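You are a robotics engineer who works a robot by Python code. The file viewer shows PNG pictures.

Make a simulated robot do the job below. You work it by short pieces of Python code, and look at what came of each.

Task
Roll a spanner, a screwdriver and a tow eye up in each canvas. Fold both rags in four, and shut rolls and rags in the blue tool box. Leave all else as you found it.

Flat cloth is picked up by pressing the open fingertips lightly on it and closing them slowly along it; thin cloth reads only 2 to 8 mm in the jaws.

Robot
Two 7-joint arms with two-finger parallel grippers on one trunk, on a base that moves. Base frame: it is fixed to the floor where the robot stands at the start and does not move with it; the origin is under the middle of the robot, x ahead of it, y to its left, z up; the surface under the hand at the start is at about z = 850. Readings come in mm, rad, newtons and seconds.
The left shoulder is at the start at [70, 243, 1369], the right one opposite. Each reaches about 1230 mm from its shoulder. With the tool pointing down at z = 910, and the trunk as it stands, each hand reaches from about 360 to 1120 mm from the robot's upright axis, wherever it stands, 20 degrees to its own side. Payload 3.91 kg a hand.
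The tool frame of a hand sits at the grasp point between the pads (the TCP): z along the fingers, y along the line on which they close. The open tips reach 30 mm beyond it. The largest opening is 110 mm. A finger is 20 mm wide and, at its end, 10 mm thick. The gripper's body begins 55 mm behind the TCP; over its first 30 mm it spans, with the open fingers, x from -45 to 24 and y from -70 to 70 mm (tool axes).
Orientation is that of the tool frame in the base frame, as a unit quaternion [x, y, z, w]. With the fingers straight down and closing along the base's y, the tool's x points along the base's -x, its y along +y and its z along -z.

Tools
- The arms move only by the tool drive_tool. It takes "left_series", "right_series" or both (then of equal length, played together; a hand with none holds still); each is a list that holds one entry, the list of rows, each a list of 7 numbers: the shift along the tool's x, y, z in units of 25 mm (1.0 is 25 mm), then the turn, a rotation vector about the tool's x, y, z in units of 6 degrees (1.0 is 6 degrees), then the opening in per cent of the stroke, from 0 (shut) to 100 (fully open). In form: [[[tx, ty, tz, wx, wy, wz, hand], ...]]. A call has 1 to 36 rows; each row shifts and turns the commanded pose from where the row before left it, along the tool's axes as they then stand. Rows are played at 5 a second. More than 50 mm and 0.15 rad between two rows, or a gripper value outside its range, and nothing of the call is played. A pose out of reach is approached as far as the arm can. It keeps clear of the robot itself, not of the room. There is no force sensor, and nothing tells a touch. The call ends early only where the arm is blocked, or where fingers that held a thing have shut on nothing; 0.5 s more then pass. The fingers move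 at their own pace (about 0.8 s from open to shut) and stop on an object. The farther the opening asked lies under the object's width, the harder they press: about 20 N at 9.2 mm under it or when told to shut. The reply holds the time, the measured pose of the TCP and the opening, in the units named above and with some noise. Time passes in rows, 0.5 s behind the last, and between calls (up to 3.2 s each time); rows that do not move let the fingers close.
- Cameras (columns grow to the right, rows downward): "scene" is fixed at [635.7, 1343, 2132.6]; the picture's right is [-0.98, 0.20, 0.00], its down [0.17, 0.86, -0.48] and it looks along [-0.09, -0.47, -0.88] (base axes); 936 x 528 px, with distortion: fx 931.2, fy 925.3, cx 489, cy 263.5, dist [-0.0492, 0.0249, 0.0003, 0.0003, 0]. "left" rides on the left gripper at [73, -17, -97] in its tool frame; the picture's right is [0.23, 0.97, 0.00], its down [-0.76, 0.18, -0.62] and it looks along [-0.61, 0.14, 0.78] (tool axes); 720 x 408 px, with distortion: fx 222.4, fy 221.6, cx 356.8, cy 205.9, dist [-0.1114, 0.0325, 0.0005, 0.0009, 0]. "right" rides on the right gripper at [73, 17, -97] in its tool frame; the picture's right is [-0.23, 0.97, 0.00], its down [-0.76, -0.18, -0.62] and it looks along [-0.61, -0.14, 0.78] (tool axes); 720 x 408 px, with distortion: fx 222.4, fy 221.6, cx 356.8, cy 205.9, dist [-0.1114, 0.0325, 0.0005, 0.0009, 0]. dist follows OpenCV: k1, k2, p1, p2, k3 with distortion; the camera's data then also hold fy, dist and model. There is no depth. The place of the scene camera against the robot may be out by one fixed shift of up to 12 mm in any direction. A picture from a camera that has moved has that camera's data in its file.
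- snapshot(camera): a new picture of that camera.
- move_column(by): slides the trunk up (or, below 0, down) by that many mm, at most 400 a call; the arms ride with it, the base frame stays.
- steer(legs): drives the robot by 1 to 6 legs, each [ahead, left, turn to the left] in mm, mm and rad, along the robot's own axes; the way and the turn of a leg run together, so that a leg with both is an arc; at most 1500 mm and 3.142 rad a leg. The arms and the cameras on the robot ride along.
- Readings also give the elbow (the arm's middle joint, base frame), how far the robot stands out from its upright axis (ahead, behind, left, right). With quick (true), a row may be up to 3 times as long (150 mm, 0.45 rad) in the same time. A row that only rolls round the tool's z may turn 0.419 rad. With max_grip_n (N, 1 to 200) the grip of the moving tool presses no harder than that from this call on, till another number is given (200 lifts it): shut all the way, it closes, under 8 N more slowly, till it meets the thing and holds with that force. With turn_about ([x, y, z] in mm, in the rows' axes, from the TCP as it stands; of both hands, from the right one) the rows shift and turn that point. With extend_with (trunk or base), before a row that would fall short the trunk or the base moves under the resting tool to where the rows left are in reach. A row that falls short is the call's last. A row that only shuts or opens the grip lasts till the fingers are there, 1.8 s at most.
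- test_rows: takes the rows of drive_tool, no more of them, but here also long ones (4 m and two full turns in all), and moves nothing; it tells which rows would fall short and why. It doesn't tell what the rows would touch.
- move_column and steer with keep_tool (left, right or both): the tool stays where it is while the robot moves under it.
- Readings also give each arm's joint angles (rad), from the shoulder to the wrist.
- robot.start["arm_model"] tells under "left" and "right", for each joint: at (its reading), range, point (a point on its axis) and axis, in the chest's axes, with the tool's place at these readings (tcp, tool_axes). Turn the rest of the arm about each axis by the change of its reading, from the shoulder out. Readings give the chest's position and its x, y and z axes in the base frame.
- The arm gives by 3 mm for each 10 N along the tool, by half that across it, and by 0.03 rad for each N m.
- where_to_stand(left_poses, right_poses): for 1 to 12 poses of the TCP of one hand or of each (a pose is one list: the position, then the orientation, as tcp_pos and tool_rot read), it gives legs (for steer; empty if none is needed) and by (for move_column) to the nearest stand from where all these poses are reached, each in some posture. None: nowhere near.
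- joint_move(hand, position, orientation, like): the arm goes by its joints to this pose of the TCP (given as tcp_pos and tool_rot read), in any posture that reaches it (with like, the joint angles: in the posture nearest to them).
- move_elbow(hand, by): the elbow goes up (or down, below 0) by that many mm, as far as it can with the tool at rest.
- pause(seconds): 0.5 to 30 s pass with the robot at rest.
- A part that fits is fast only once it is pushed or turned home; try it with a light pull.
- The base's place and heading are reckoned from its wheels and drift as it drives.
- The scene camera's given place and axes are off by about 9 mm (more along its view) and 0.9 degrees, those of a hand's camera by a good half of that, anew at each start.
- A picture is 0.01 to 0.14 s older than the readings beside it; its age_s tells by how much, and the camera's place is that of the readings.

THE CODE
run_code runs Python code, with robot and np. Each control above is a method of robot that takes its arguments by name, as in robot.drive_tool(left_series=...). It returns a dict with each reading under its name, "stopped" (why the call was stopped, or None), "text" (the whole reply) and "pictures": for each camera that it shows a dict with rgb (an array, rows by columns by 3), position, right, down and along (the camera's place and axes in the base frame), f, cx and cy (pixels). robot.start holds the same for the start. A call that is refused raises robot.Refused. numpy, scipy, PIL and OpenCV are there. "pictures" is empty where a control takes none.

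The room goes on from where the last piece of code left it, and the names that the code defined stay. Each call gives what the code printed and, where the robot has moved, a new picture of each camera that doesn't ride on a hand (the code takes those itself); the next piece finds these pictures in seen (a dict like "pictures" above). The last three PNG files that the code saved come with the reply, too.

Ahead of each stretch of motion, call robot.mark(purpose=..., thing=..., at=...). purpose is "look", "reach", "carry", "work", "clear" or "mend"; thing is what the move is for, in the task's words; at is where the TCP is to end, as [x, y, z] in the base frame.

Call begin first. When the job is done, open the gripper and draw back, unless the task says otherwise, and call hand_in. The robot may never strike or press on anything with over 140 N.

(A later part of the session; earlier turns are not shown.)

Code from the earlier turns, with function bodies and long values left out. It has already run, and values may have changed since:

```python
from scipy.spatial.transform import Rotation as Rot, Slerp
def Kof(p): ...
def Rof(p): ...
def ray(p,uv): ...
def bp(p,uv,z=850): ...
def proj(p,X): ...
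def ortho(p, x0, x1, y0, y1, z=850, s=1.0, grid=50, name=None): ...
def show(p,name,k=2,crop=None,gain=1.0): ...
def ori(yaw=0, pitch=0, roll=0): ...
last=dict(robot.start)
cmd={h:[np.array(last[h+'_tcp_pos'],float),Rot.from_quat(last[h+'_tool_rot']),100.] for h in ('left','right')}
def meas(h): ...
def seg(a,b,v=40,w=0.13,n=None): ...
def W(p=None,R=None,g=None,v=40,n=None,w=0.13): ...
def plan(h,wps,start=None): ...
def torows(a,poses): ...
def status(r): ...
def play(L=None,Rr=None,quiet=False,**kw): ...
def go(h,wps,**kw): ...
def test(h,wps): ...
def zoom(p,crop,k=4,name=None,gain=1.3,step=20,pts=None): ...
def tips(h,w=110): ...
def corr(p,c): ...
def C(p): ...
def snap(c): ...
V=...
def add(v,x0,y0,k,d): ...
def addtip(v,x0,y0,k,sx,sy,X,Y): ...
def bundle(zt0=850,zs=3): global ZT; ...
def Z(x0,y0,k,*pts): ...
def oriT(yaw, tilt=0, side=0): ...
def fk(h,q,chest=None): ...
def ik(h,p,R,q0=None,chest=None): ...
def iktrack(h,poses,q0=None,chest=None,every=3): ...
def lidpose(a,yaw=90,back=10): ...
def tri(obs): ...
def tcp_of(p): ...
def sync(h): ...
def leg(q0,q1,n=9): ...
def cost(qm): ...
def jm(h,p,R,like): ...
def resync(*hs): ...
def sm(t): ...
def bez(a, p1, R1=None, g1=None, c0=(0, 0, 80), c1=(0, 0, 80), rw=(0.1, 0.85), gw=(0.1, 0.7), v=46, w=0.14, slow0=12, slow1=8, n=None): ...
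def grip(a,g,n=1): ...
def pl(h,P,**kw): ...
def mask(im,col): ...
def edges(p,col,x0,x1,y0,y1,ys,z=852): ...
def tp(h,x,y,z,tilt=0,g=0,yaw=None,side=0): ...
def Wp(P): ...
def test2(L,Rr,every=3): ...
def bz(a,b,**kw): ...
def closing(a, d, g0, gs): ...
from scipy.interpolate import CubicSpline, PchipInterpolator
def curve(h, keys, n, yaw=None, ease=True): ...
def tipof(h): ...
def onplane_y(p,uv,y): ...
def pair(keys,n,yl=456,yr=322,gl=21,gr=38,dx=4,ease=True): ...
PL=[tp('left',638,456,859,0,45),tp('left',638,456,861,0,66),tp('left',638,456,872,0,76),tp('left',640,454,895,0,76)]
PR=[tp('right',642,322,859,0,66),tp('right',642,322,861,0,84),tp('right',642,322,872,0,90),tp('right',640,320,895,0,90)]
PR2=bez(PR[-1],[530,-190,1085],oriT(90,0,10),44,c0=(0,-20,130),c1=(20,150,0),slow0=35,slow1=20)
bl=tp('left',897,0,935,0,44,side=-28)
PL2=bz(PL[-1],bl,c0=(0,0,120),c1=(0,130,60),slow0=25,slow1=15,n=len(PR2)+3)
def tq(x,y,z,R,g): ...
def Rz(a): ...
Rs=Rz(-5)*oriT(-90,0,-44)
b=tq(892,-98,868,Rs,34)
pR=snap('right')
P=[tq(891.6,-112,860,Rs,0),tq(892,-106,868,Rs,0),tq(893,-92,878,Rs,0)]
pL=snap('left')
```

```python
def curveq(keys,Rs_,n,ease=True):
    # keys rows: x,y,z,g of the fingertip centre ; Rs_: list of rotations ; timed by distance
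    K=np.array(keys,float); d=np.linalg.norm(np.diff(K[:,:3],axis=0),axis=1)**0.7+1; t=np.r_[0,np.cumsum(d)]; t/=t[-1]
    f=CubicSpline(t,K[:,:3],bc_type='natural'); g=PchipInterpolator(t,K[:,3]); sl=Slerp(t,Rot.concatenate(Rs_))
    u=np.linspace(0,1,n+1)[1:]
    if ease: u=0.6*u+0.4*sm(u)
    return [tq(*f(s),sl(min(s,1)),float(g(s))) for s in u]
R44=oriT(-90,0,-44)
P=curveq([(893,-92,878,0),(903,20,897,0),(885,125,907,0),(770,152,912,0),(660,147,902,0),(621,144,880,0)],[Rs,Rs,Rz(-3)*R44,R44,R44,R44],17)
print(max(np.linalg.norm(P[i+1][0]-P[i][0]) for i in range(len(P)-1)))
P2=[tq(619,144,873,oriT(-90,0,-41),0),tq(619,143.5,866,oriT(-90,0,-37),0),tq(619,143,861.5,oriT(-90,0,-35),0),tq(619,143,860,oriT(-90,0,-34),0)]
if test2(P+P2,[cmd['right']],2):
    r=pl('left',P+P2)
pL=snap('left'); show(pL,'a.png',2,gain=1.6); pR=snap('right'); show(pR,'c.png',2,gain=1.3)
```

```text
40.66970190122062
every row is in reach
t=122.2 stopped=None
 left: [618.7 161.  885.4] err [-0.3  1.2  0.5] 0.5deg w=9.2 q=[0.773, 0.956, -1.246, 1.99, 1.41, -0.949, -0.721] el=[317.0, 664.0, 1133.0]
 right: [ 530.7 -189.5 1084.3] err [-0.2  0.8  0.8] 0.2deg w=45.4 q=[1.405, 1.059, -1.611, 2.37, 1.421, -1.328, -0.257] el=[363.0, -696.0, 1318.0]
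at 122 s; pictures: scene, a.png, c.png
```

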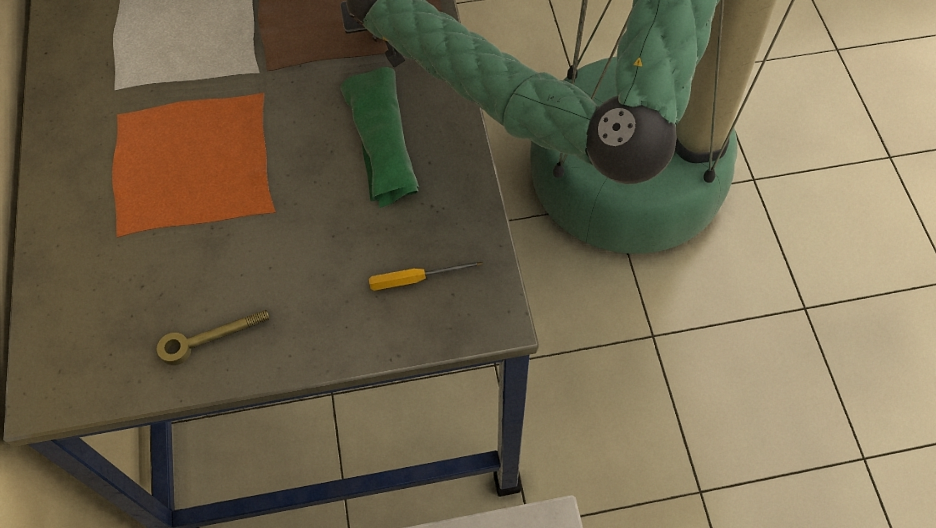

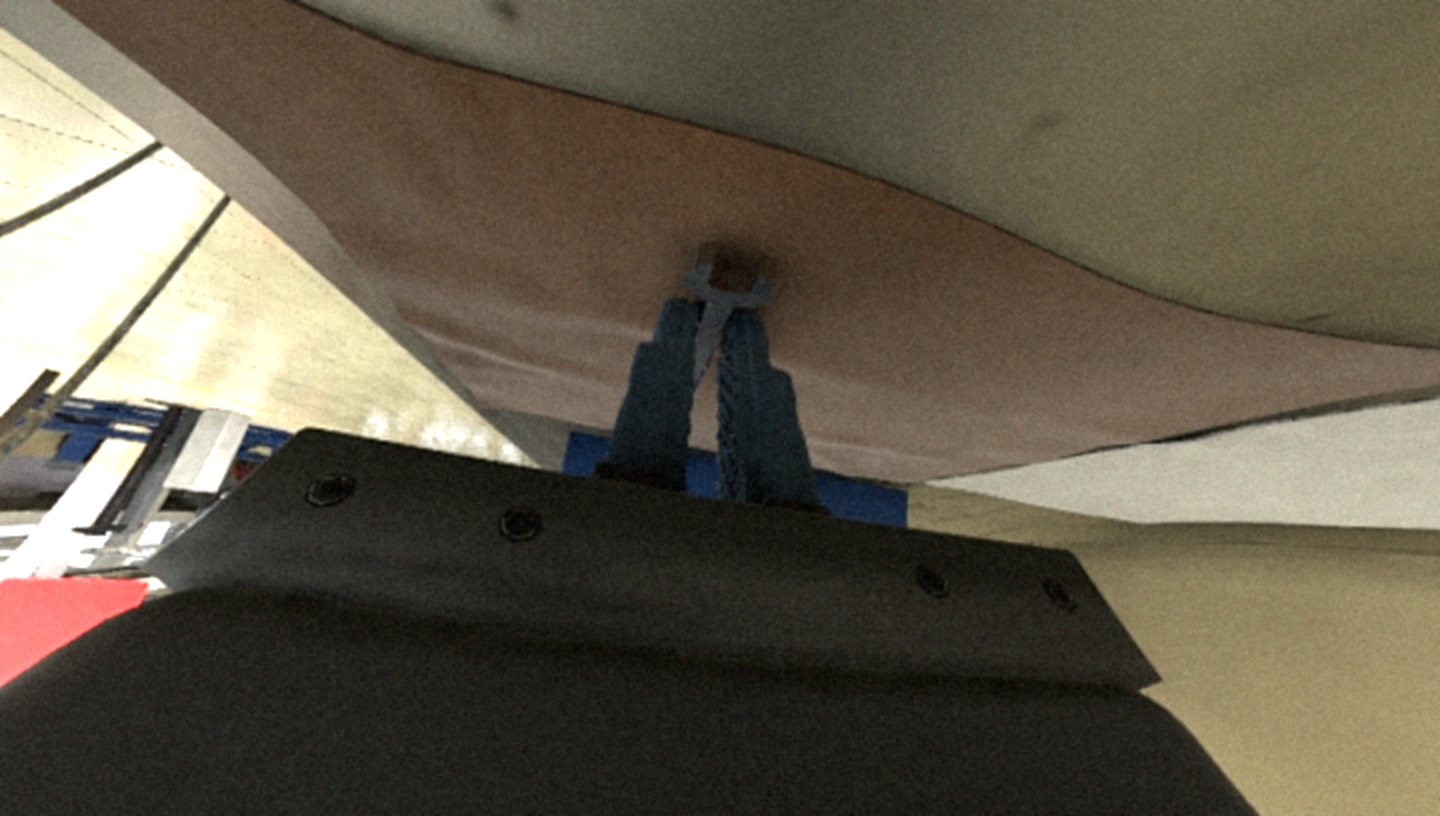

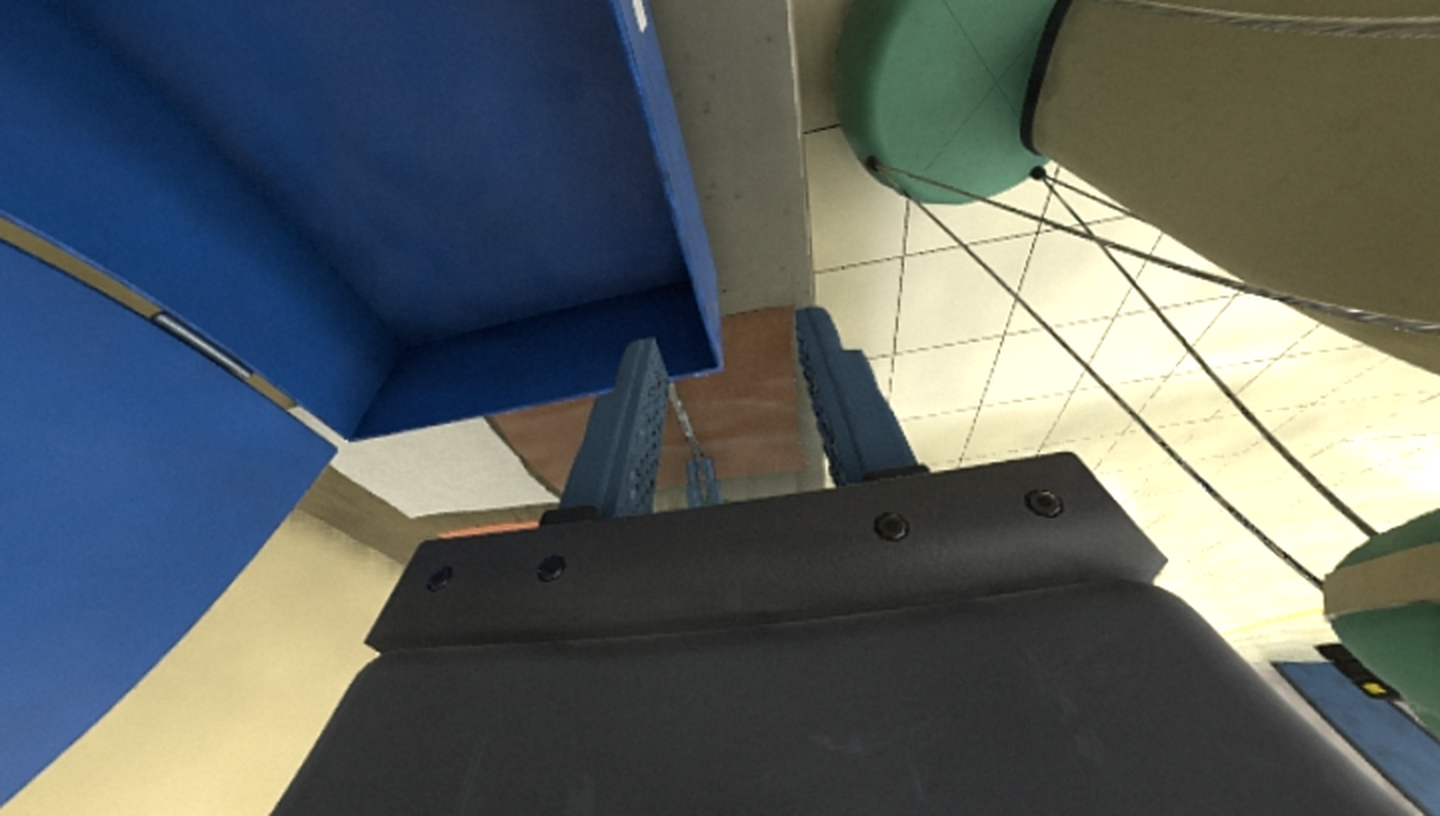

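```python
robot.mark(purpose='clear',thing='spanner',at=[619,160,930])
r=go('left',[W(g=32,n=1)],quiet=True)
resync('left')
P=bez(cmd['left'],[643.5,667.7,887],ori(0.9),44,c0=(0,0,150),c1=(0,0,130),rw=(0.05,0.8))
Pn=bez(P[-1],[600,111,890.5],ori(90),c0=(0,0,120),c1=(0,0,120),slow0=8,slow1=5)
q=iktrack('left',P+Pn,every=6)
if test2(P+Pn,[cmd['right']],2):
    robot.mark(purpose='reach',thing='screwdriver',at=[643.5,667.7,887])
    r=pl('left',P)
p=snap('left'); show(p,'a.png',2,gain=1.5)
```

```text
[618.8 164.  904.5] [0.79, 0.96, -1.24, 1.99, 1.44, -0.97, -0.73] 0.0 el [ 317.7  661.8 1143.5]
[627.7 344.9 988.5] [0.86, 1.24, -1.16, 2.07, 1.38, -1.13, -0.03] 0.0 el [ 238.2  736.2 1245.5]
[639.4 584.4 964.1] [0.85, 1.37, -1.17, 1.81, 1.38, -1.28, 0.37] 0.0 el [ 184.7  760.  1291. ]
[641.7 644.9 925.7] [0.82, 1.37, -1.18, 1.69, 1.39, -1.24, 0.37] 0.0 el [ 184.4  759.1 1284.6]
[622.1 394.2 978.7] [0.87, 1.2, -1.15, 2.04, 1.25, -1.46, 1.65] 0.0 el [ 254.5  727.6 1235.1]
[602.2 138.9 932.5] [0.82, 0.77, -1.19, 2.07, 1.03, -1.66, 2.75] 0.0 el [ 380.7  587.2 1098.1]
[600.  111.  890.5] [0.79, 0.71, -1.23, 2.02, 0.97, -1.63, 2.76] 0.0 el [ 385.2  563.1 1074.1]
every row is in reach
t=127.3 stopped=None
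 left: [644.7 667.8 886.7] err [ 1.2  0.1 -0.3] 0.2deg w=42.1 q=[0.782, 1.356, -1.19, 1.642, 1.377, -1.185, 0.309] el=[185.0, 764.0, 1274.0]
 right: [ 530.6 -188.4 1084.3] err [-0.3  1.9  0.8] 0.2deg w=45.4 q=[1.403, 1.061, -1.613, 2.368, 1.419, -1.326, -0.26] el=[362.0, -696.0, 1319.0]
at 127 s; pictures: scene, a.png
```

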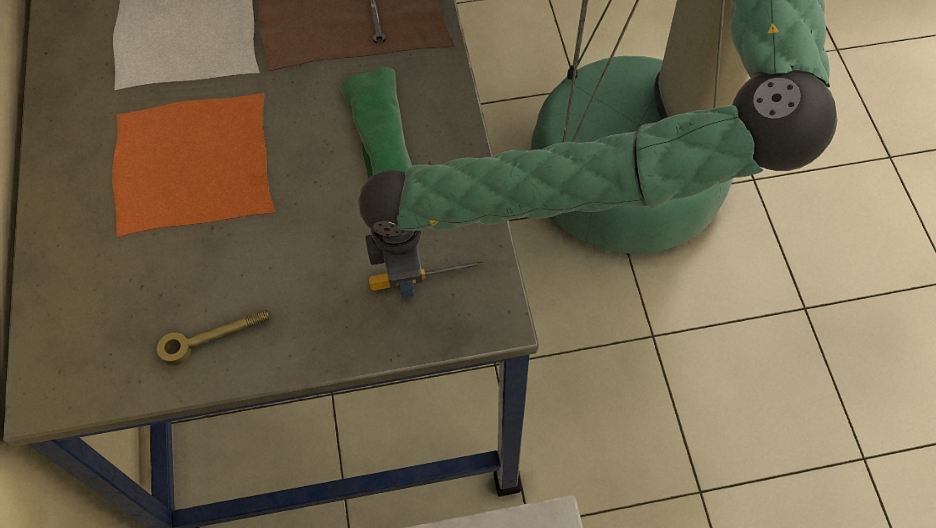

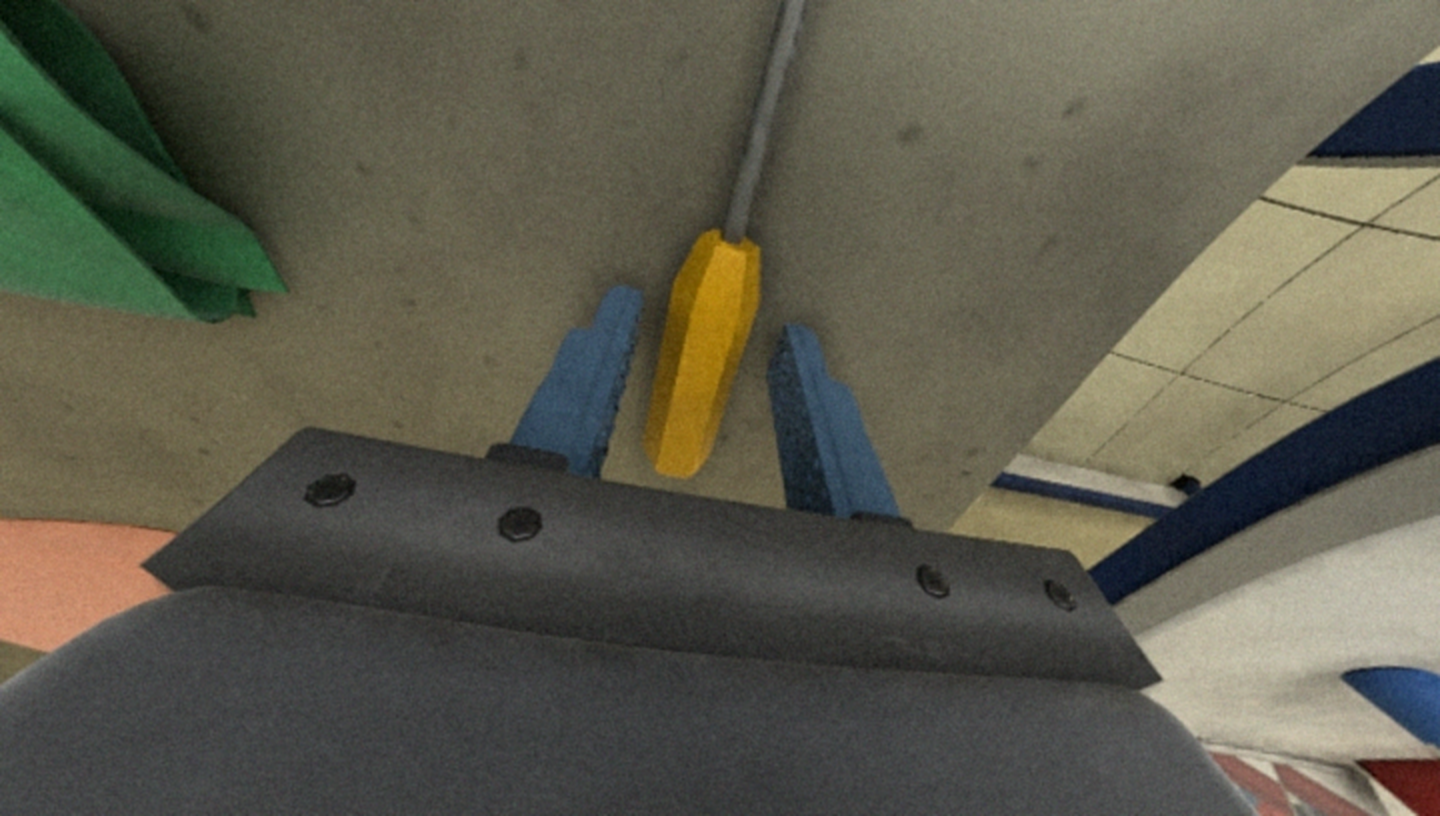

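```python
S=snap('scene'); print('spanner',bp(S,[[379.3,37],[372.5,2]],856))
print('eye2',bp(S,[[172,346]],865),bp(S,[[267.5,315.3],[195,340.5]],858))
r=go('left',[W(g=0,n=1)],max_grip_n=15)
if last['left_gripper_width']>15:
    resync('left')
    robot.mark(purpose='carry',thing='screwdriver',at=[600,111,890.5])
    P=bez(cmd['left'],[600,111,890.5],ori(90),c0=(0,0,135),c1=(0,0,135),slow0=8,slow1=5)
    r=pl('left',P)
p=snap('left'); show(p,'a.png',2,gain=1.5)
zoom(S,(140,290,290,380),7,'b.png',gain=1.5,step=10)
```

```text
spanner [[616.4 172.6 856. ]
 [617.2  85.2 856. ]]
eye2 [[998.4 718.1 865. ]] [[856.5 691.  858. ]
 [966.2 712.1 858. ]]
t=128.5 stopped=None
 left: [644.5 667.8 886.6] err [ 1.   0.1 -0.4] 0.2deg w=24.1 q=[0.782, 1.356, -1.189, 1.642, 1.377, -1.189, 0.309] el=[185.0, 764.0, 1274.0]
 right: [ 530.6 -188.5 1084.2] err [-0.3  1.8  0.7] 0.2deg w=45.4 q=[1.401, 1.061, -1.613, 2.368, 1.419, -1.326, -0.26] el=[362.0, -696.0, 1319.0]
t=133.3 stopped=None
 left: [599.1 111.1 890.6] err [-0.9  0.1  0.1] 0.2deg w=24.1 q=[0.792, 0.71, -1.237, 2.044, 0.962, -1.635, 2.786] el=[387.0, 569.0, 1074.0]
 right: [ 530.5 -190.6 1084. ] err [-0.4 -0.3  0.5] 0.2deg w=45.4 q=[1.403, 1.059, -1.613, 2.372, 1.419, -1.328, -0.257] el=[363.0, -696.0, 1318.0]
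at 133 s; pictures: scene, a.png, b.png
```

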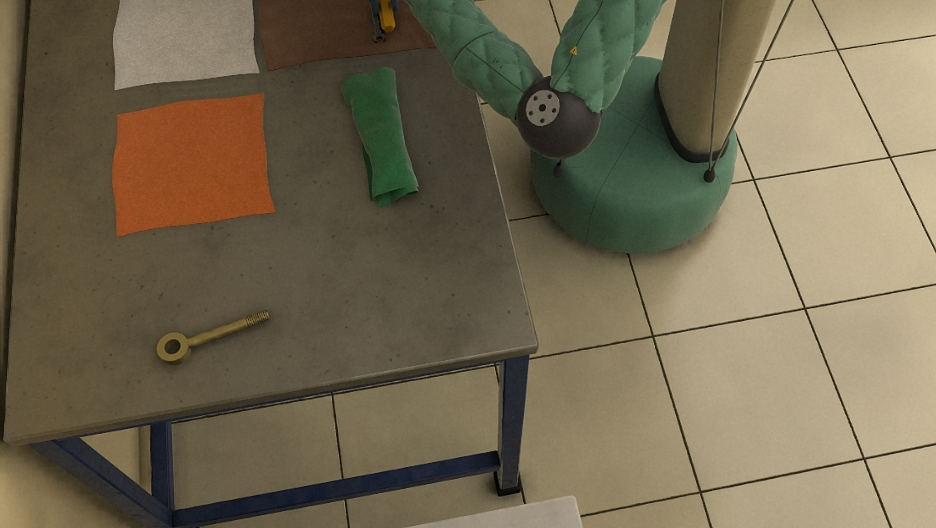

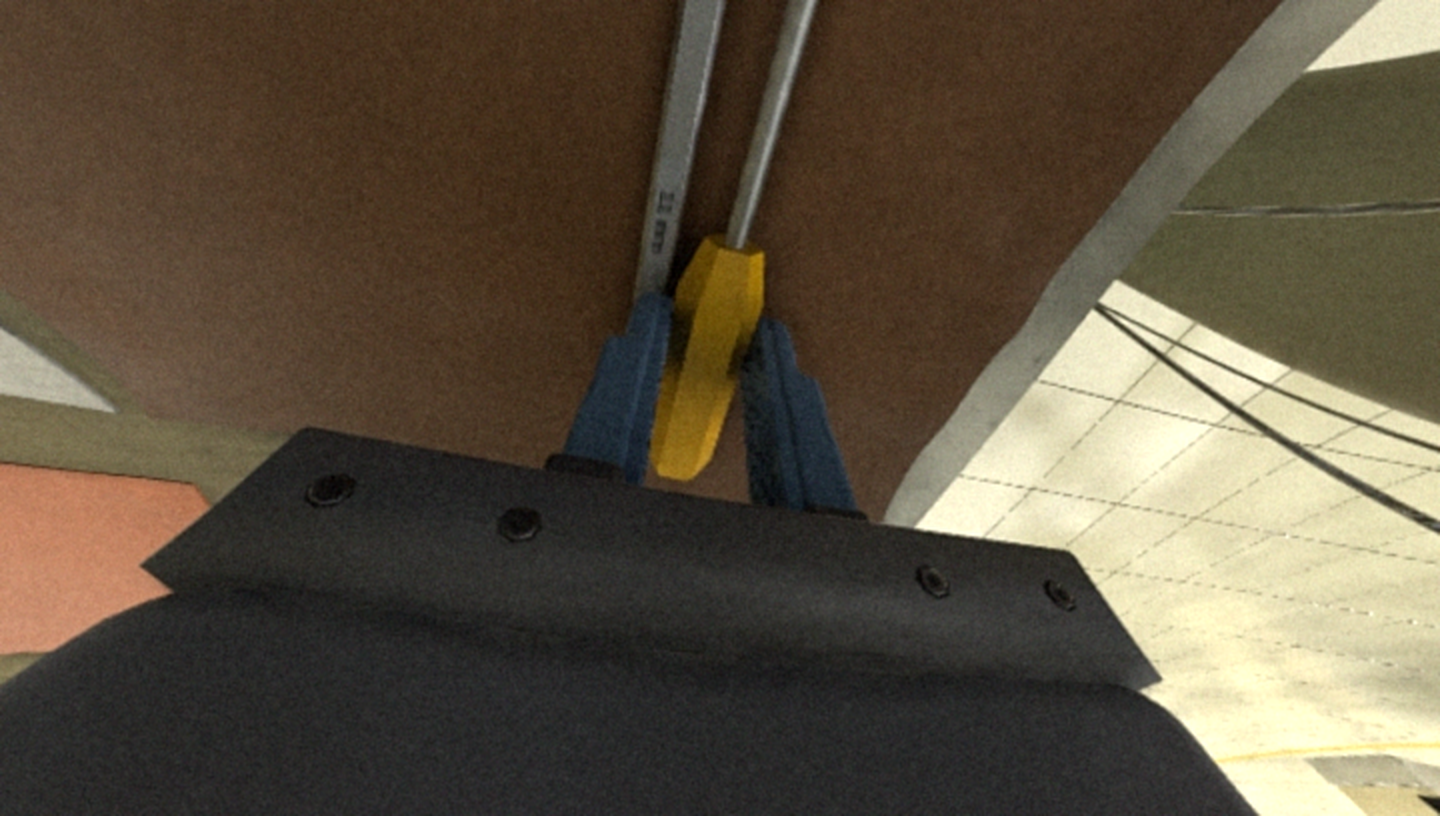

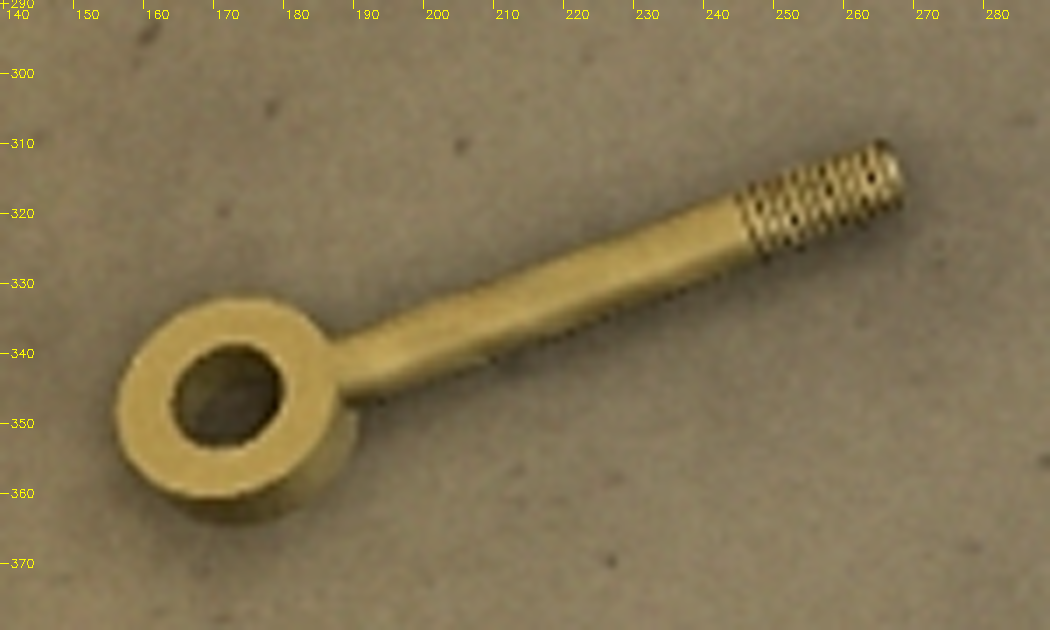

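```python
robot.mark(purpose='clear',thing='screwdriver',at=[600,111,910])
r=go('left',[W(g=36,n=1)],quiet=True)
resync('left')
b=tq(951.2,709.1,853,ori(10.8,10),42)
P=bz(cmd['left'],b,c0=(0,0,140),c1=(-20,0,130),rw=(0.1,0.8))
if test2(P,[cmd['right']],2):
    robot.mark(purpose='reach',thing='tow eye',at=b[0].tolist())
    r=pl('left',P)
p=snap('left'); show(p,'a.png',2,gain=1.5)
S=snap('scene'); zoom(S,(240,0,480,80),5,'b.png',gain=1.8)
```

```text
every row is in reach
t=138.2 stopped=None
 left: [946.2 710.9 882. ] err [ 0.1  2.8 -0.5] 0.3deg w=42.1 q=[1.086, 0.819, -1.178, 0.744, 1.321, -1.166, 0.079] el=[426.0, 614.0, 1197.0]
 right: [ 530.3 -188.4 1084.5] err [-0.6  1.9  1. ] 0.2deg w=45.4 q=[1.405, 1.061, -1.611, 2.377, 1.419, -1.328, -0.253] el=[362.0, -697.0, 1318.0]
at 138 s; pictures: scene, a.png, b.png
```

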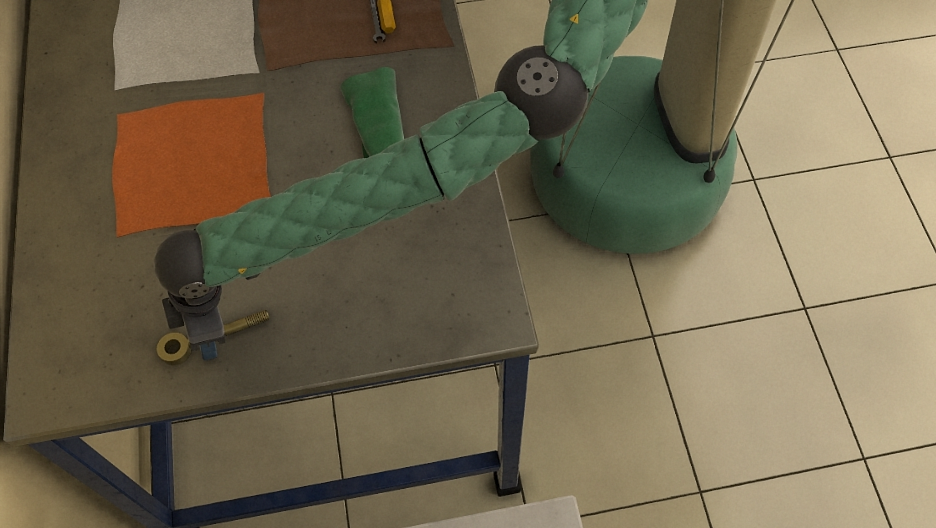

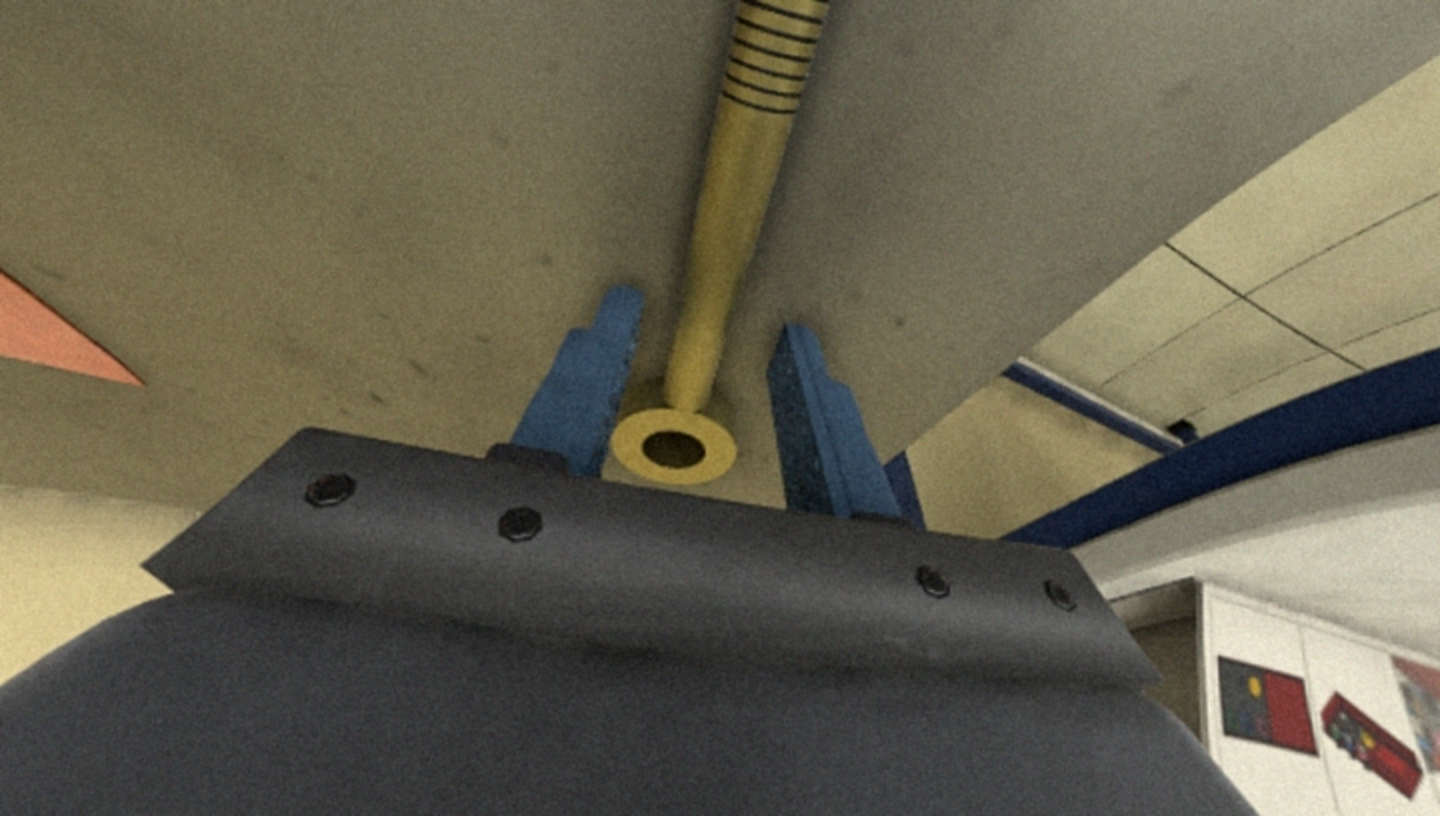

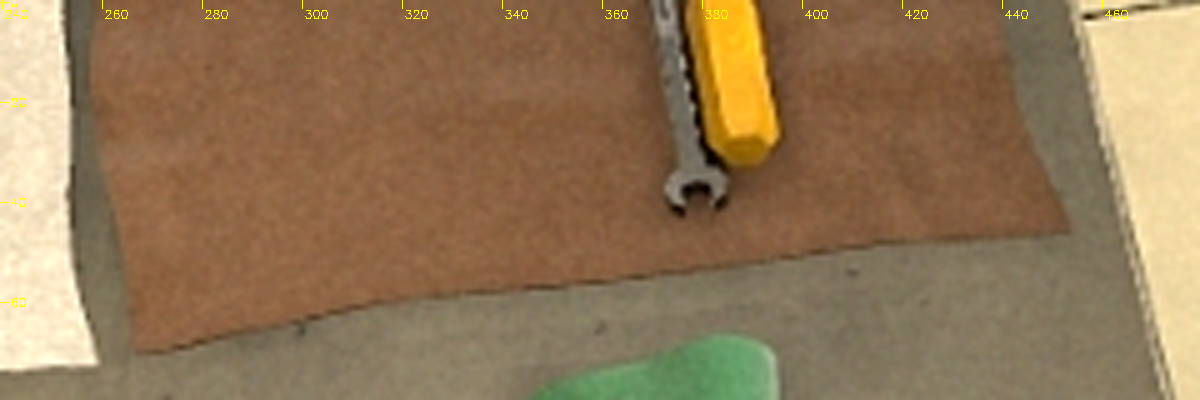

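```python
resync('left')
r=pl('left',[tq(951.2,709.3,852.6,ori(10.8,10),42),tq(951.2,709.3,852.6,ori(10.8,10),0)],max_grip_n=40)
if last['left_gripper_width']>8:
    b=tq(629.5,64,860.3,ori(-90,10),0)
    robot.mark(purpose='carry',thing='tow eye',at=b[0].tolist())
    P=bz(cmd['left'],b,c0=(-10,0,140),c1=(0,0,150),slow0=8,slow1=5)
    r=pl('left',P)
p=snap('left'); show(p,'a.png',2,gain=1.5)
ortho(p,460,860,-80,240,z=852,s=2.5,grid=20,name='b.png')
edges(V['s1'],'brown',460,860,100,240,[130,150,166,190])
edges(C(V['r0']),'brown',500,860,-80,240,[-20,0,50,100,166])
```

```text
t=139.3 stopped=None
 left: [946.5 707.5 881.8] err [ 0.4 -0.8 -0.3] 0.1deg w=15.5 q=[1.086, 0.817, -1.18, 0.749, 1.316, -1.168, 0.087] el=[426.0, 613.0, 1197.0]
 right: [ 530.5 -188.4 1084.3] err [-0.4  1.9  0.8] 0.2deg w=45.4 q=[1.405, 1.061, -1.611, 2.375, 1.419, -1.328, -0.255] el=[362.0, -696.0, 1318.0]
STOPPED t: 140.6
left_tcp_pos: [908.2, 636.8, 950.7]
left_tool_rot: [0.0, 0.996, 0.0, 0.088]
left_gripper_width: 0.0
left_joint angles: [1.066, 0.969, -1.162, 1.15, 1.295, -1.258, 0.145]
left_elbow: [369.9, 669.0, 1220.0]
right_tcp_pos: [531.5, -188.3, 1083.8]
right_tool_rot: [0.704, -0.704, -0.063, -0.061]
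right_gripper_width: 45.4
right_joint angles: [1.405, 1.059, -1.611, 2.372, 1.421, -1.328, -0.257]
right_elbow: [362.0, -696.0, 1318.0]
left joints allow a turn about the tool's z of: [3.142, -2.967]
trunk travel left (down, up): [-814.0, 126.0]
robot x, y, heading: [1.7, 0.7, -0.003]
stands out: [940.0, 270.0, 760.0, 770.0]
chest position: [12.4, 1.7, 1367.8]
chest axes: [[1.0, -0.0001, -0.0091], [0.0001, 1.0, -0.0012], [0.0091, 0.0012, 1.0]]
stopped in row 4 (left hand): the held thing left the tool; the commanded pose is now the measured one
t=140.6 stopped=stopped in row 4 (left hand): the held thing left the tool; the commanded pose is now the measured one
 left: [908.2 636.8 950.7] err [278.7 567.6  60.9] 90.0deg w=0.0 q=[1.066, 0.969, -1.162, 1.15, 1.295, -1.258, 0.145] el=[369.9, 669.0, 1220.0]
 right: [ 531.5 -188.3 1083.8] err [0.6 2.  0.3] 0.2deg w=45.4 q=[1.405, 1.059, -1.611, 2.372, 1.421, -1.328, -0.257] el=[362.0, -696.0, 1318.0]
130 x from 496.5 to 825.5
150 x from 497.5 to 823.5
166 x from 495.5 to 824.0
190 x from 492.0 to 822.0
-20 x from 500.0 to 817.0
0 x from 500.0 to 817.0
50 x from 510.0 to 825.0
100 x from 522.0 to 825.0
166 x from 536.5 to 822.0
at 141 s; pictures: scene, a.png, b.png
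```

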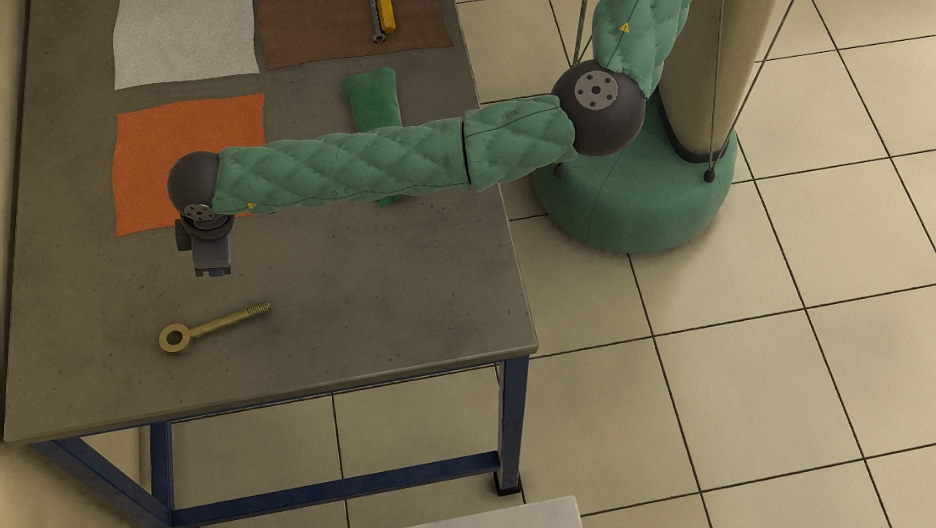

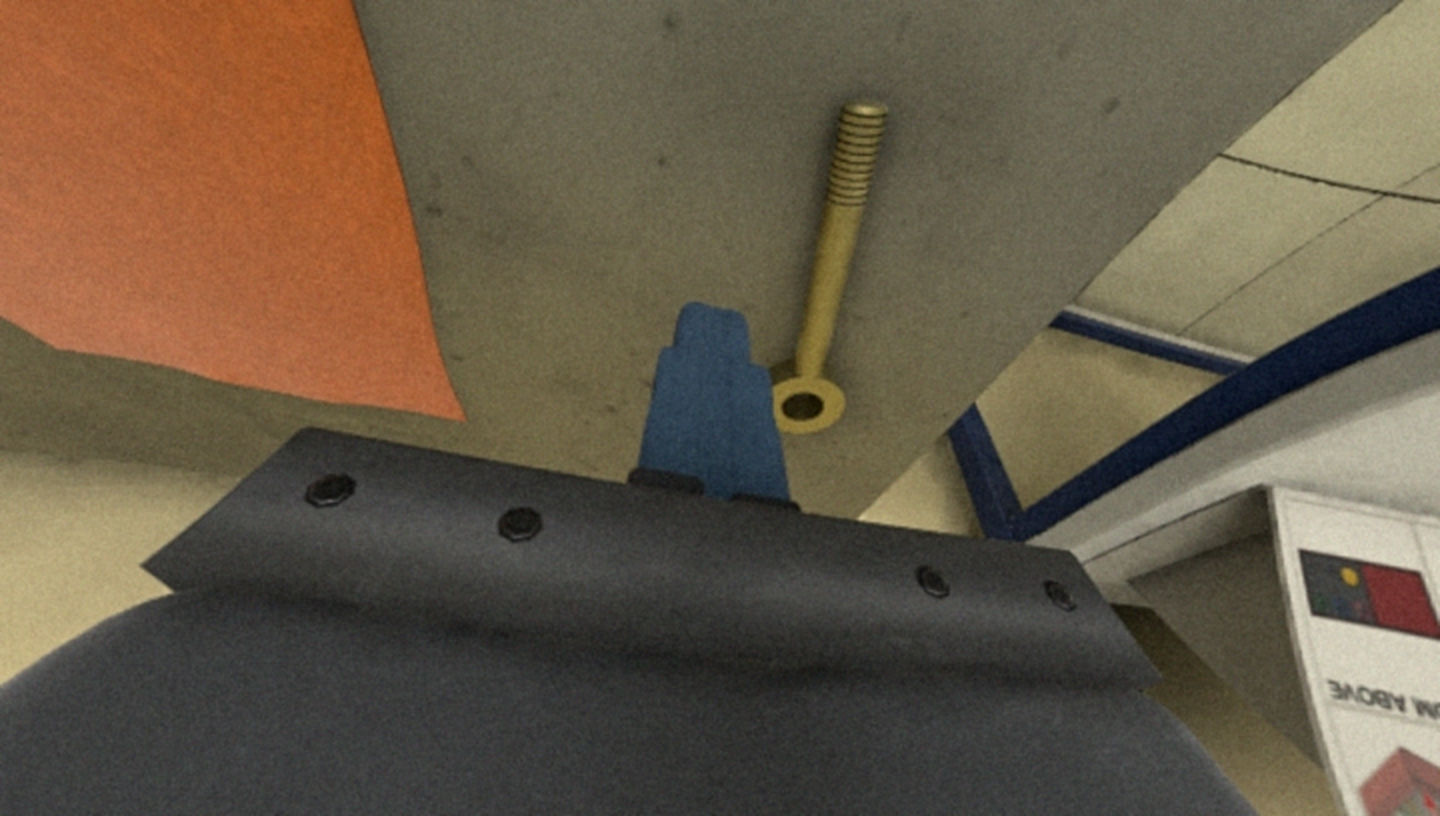

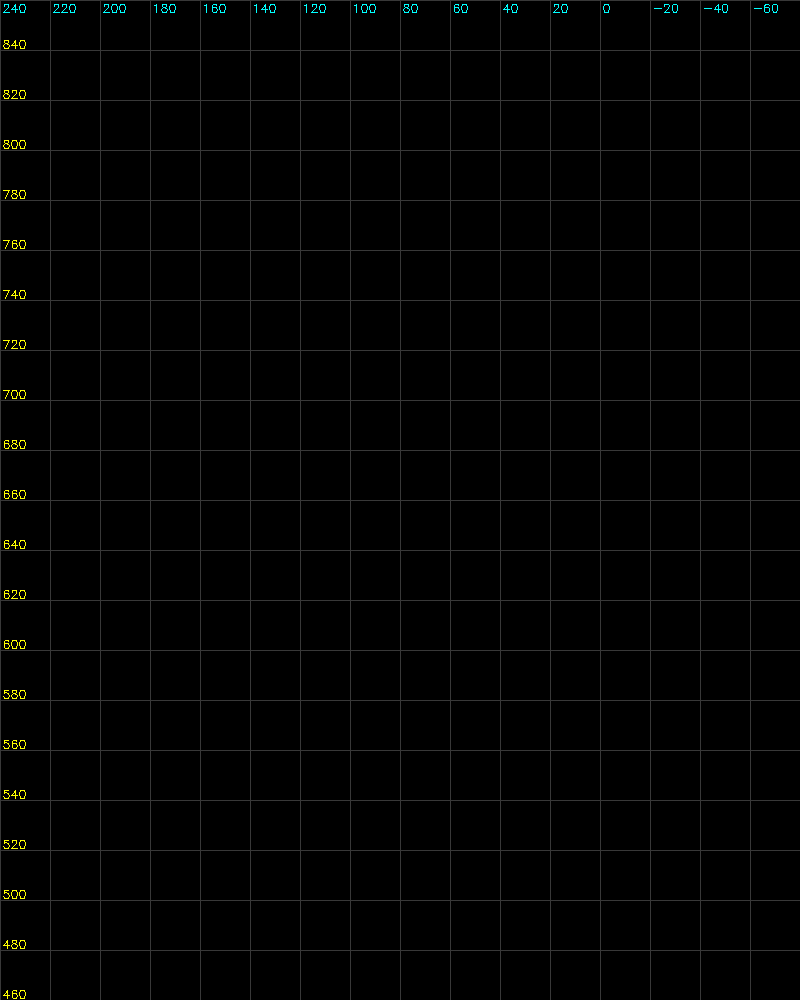

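```python
cmd['left'][2]=0
e=bp(p,Z(0,0,2,(802,405)),865)[0]; s_=bp(p,Z(0,0,2,(864,104),(847,205),(812,365)),858); print(e,s_)
S=snap('scene'); print(bp(S,[[174.3,337.5]],865),bp(S,[[269.5,306.3]],858))
d=e[:2]-s_[0,:2]; d/=np.linalg.norm(d); yaw=np.degrees(np.arctan2(d[1],d[0])); g=e[:2]-47*d; print(yaw,g)
b=tq(g[0],g[1],850.4,ori(yaw,0),44)
P=bz(cmd['left'],b,c0=(10,20,5),c1=(0,0,60),slow0=18,gw=(0,.45),rw=(0,.7))
if test2(P,[cmd['right']],2):
    robot.mark(purpose='mend',thing='tow eye (slipped out): grip again',at=b[0].tolist())
    r=pl('left',P)
p=snap('left'); show(p,'a.png',2,gain=1.5)
```

```text
[992.4 703.4 865. ] [[852.7 672.7 858. ]
 [886.6 681.8 858. ]
 [969.  700.4 858. ]]
[[994.6 704.8 865. ]] [[852.3 676.5 858. ]]
12.379996845093546 [946.5 693.3]
every row is in reach
t=142.7 stopped=None
 left: [945.1 691.8 882.7] err [-1.4 -1.5  2.3] 0.2deg w=44.3 q=[1.124, 0.726, -1.157, 0.604, 1.293, -1.351, 0.056] el=[461.0, 576.0, 1197.0]
 right: [ 530.7 -188.5 1084.1] err [-0.2  1.8  0.6] 0.2deg w=45.4 q=[1.405, 1.061, -1.611, 2.375, 1.419, -1.328, -0.253] el=[362.0, -696.0, 1318.0]
at 143 s; pictures: scene, a.png
```

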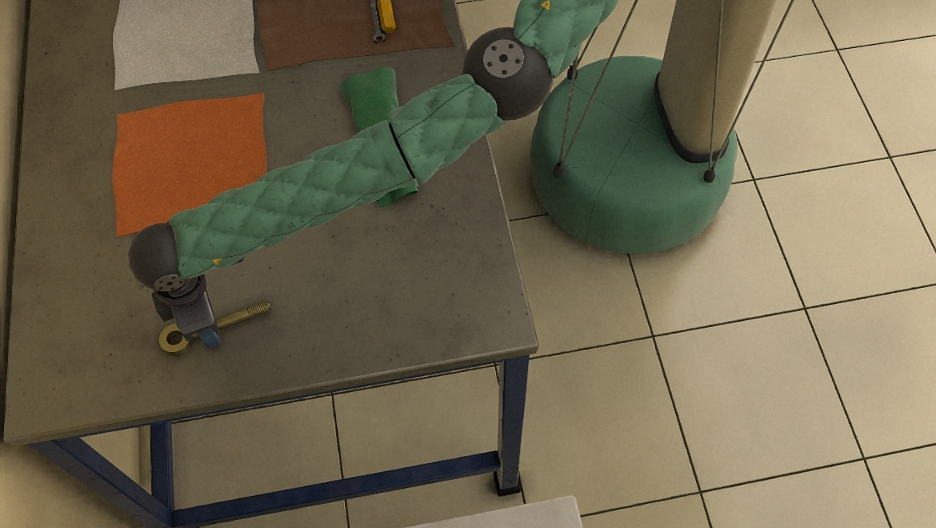

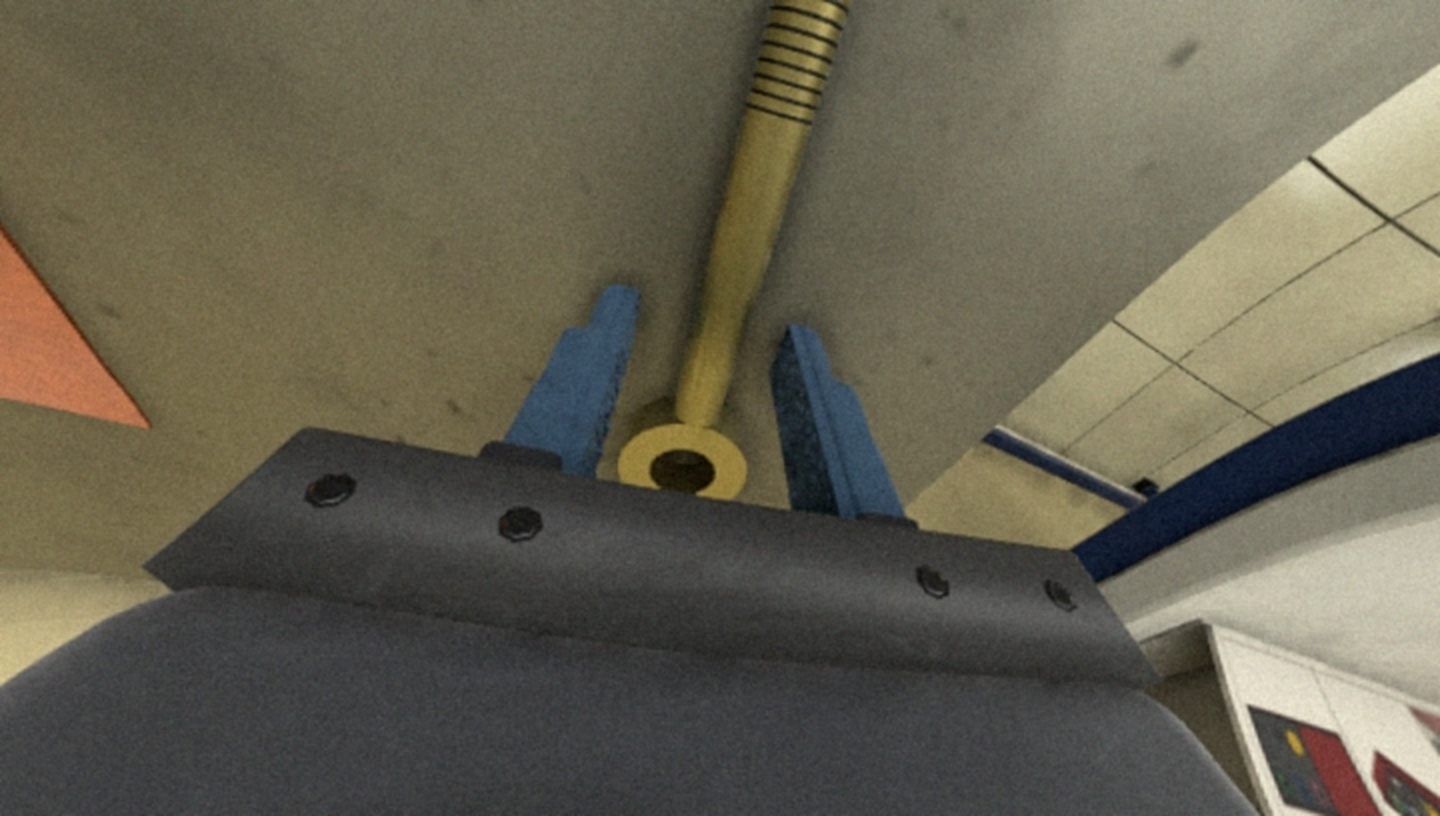

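```python
resync('left')
b=tq(g[0]-.3,g[1]+1,850.4,ori(yaw,0),44)
r=pl('left',[b,b,[b[0],b[1],0],[b[0],b[1],0]],max_grip_n=60)
P=[[b[0]+[0,0,dz],b[1],0] for dz in (3,8,16)]
r=pl('left',P)
p=snap('left'); show(p,'a.png',2,gain=1.5)
```

```text
t=144.0 stopped=None
 left: [946.4 694.3 880.5] err [0.2 0.  0.1] 0.2deg w=15.5 q=[1.127, 0.714, -1.154, 0.574, 1.293, -1.349, 0.035] el=[466.0, 571.0, 1197.0]
 right: [ 530.7 -188.5 1084.1] err [-0.2  1.8  0.6] 0.2deg w=45.4 q=[1.405, 1.061, -1.611, 2.375, 1.419, -1.328, -0.253] el=[362.0, -696.0, 1318.0]
t=145.2 stopped=None
 left: [947.  693.5 896.2] err [ 0.8 -0.8 -0.2] 0.3deg w=15.5 q=[1.134, 0.733, -1.148, 0.613, 1.288, -1.374, 0.056] el=[461.0, 579.0, 1203.0]
 right: [ 530.9 -188.5 1084. ] err [0.  1.8 0.5] 0.2deg w=45.4 q=[1.405, 1.061, -1.611, 2.377, 1.419, -1.328, -0.253] el=[362.0, -697.0, 1318.0]
at 145 s; pictures: scene, a.png
```

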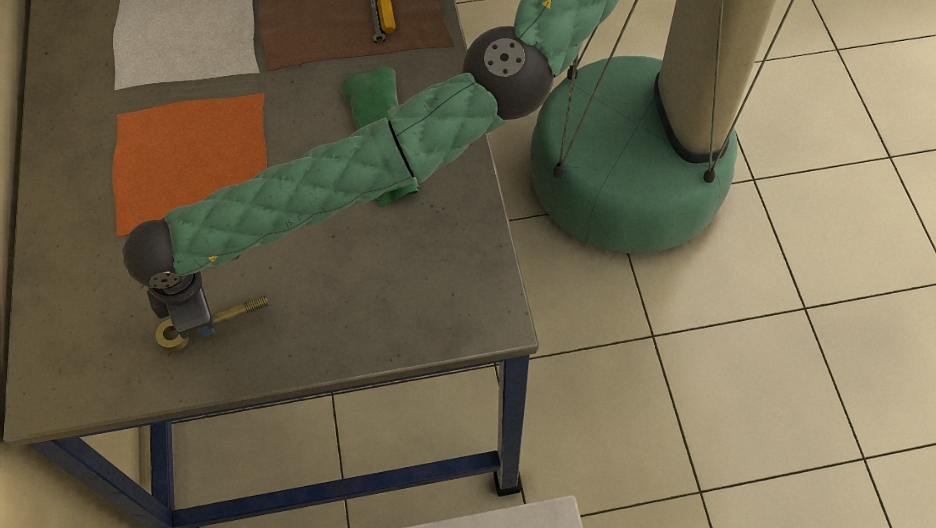

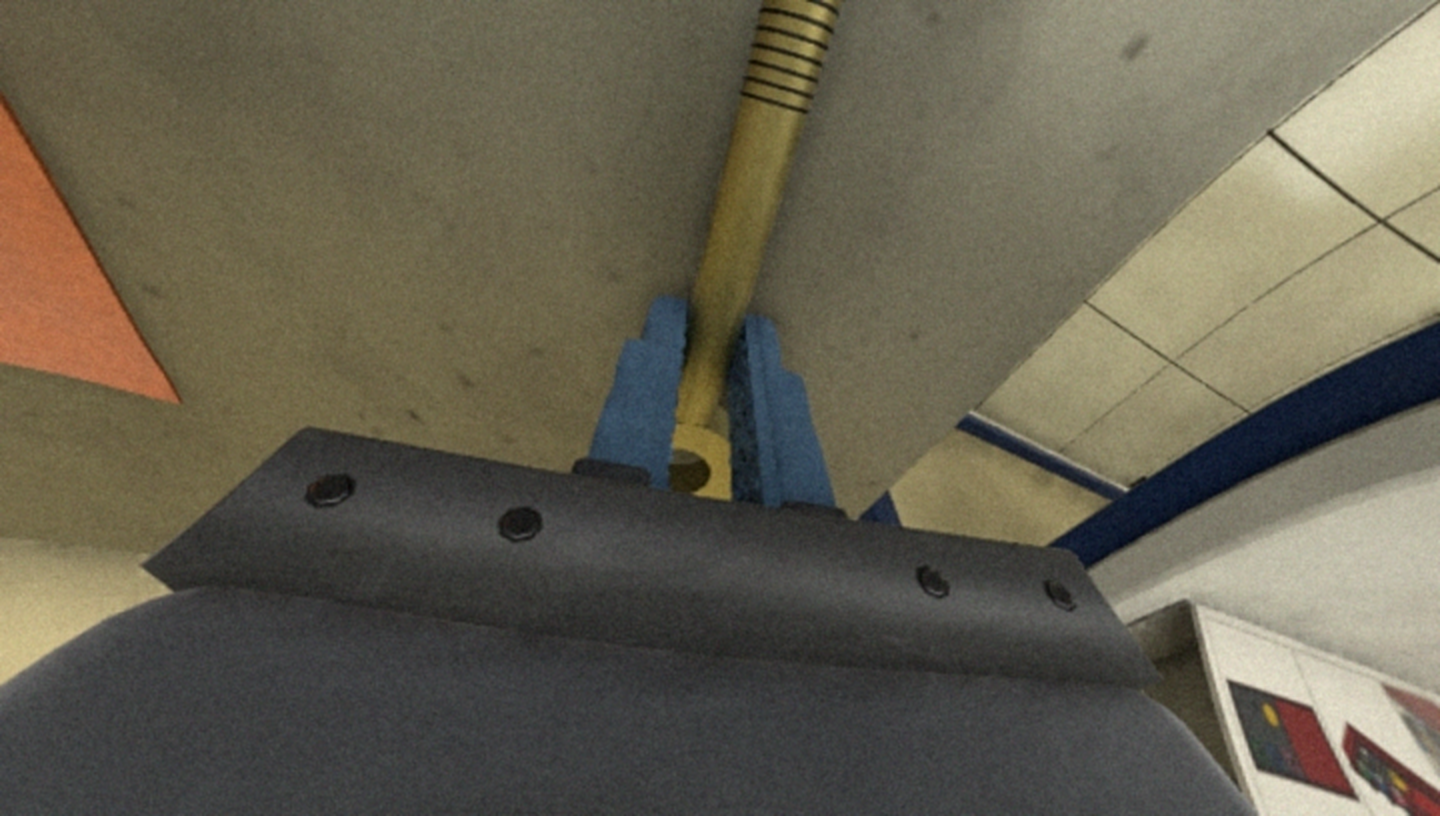

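```python
b=tq(629.5,63,858.5,ori(-90,0),0)
robot.mark(purpose='carry',thing='tow eye',at=b[0].tolist())
P=bz(cmd['left'],b,c0=(-20,-20,90),c1=(0,0,140),slow0=8,slow1=5,v=40)
r=pl('left',P)
p=snap('left'); show(p,'a.png',2,gain=1.5)
ortho(p,460,860,-80,240,z=852,s=2.5,grid=20,name='b.png')
```

```text
t=150.7 stopped=None
 left: [629.6  62.5 887.1] err [ 0.1 -0.5 -1.4] 0.4deg w=15.5 q=[1.009, 0.641, -1.471, 1.951, 1.058, -1.508, -0.262] el=[458.0, 536.0, 1130.0]
 right: [ 530.6 -190.5 1083.8] err [-0.3 -0.2  0.3] 0.2deg w=45.4 q=[1.403, 1.059, -1.613, 2.374, 1.417, -1.328, -0.255] el=[363.0, -696.0, 1318.0]
at 151 s; pictures: scene, a.png, b.png
```

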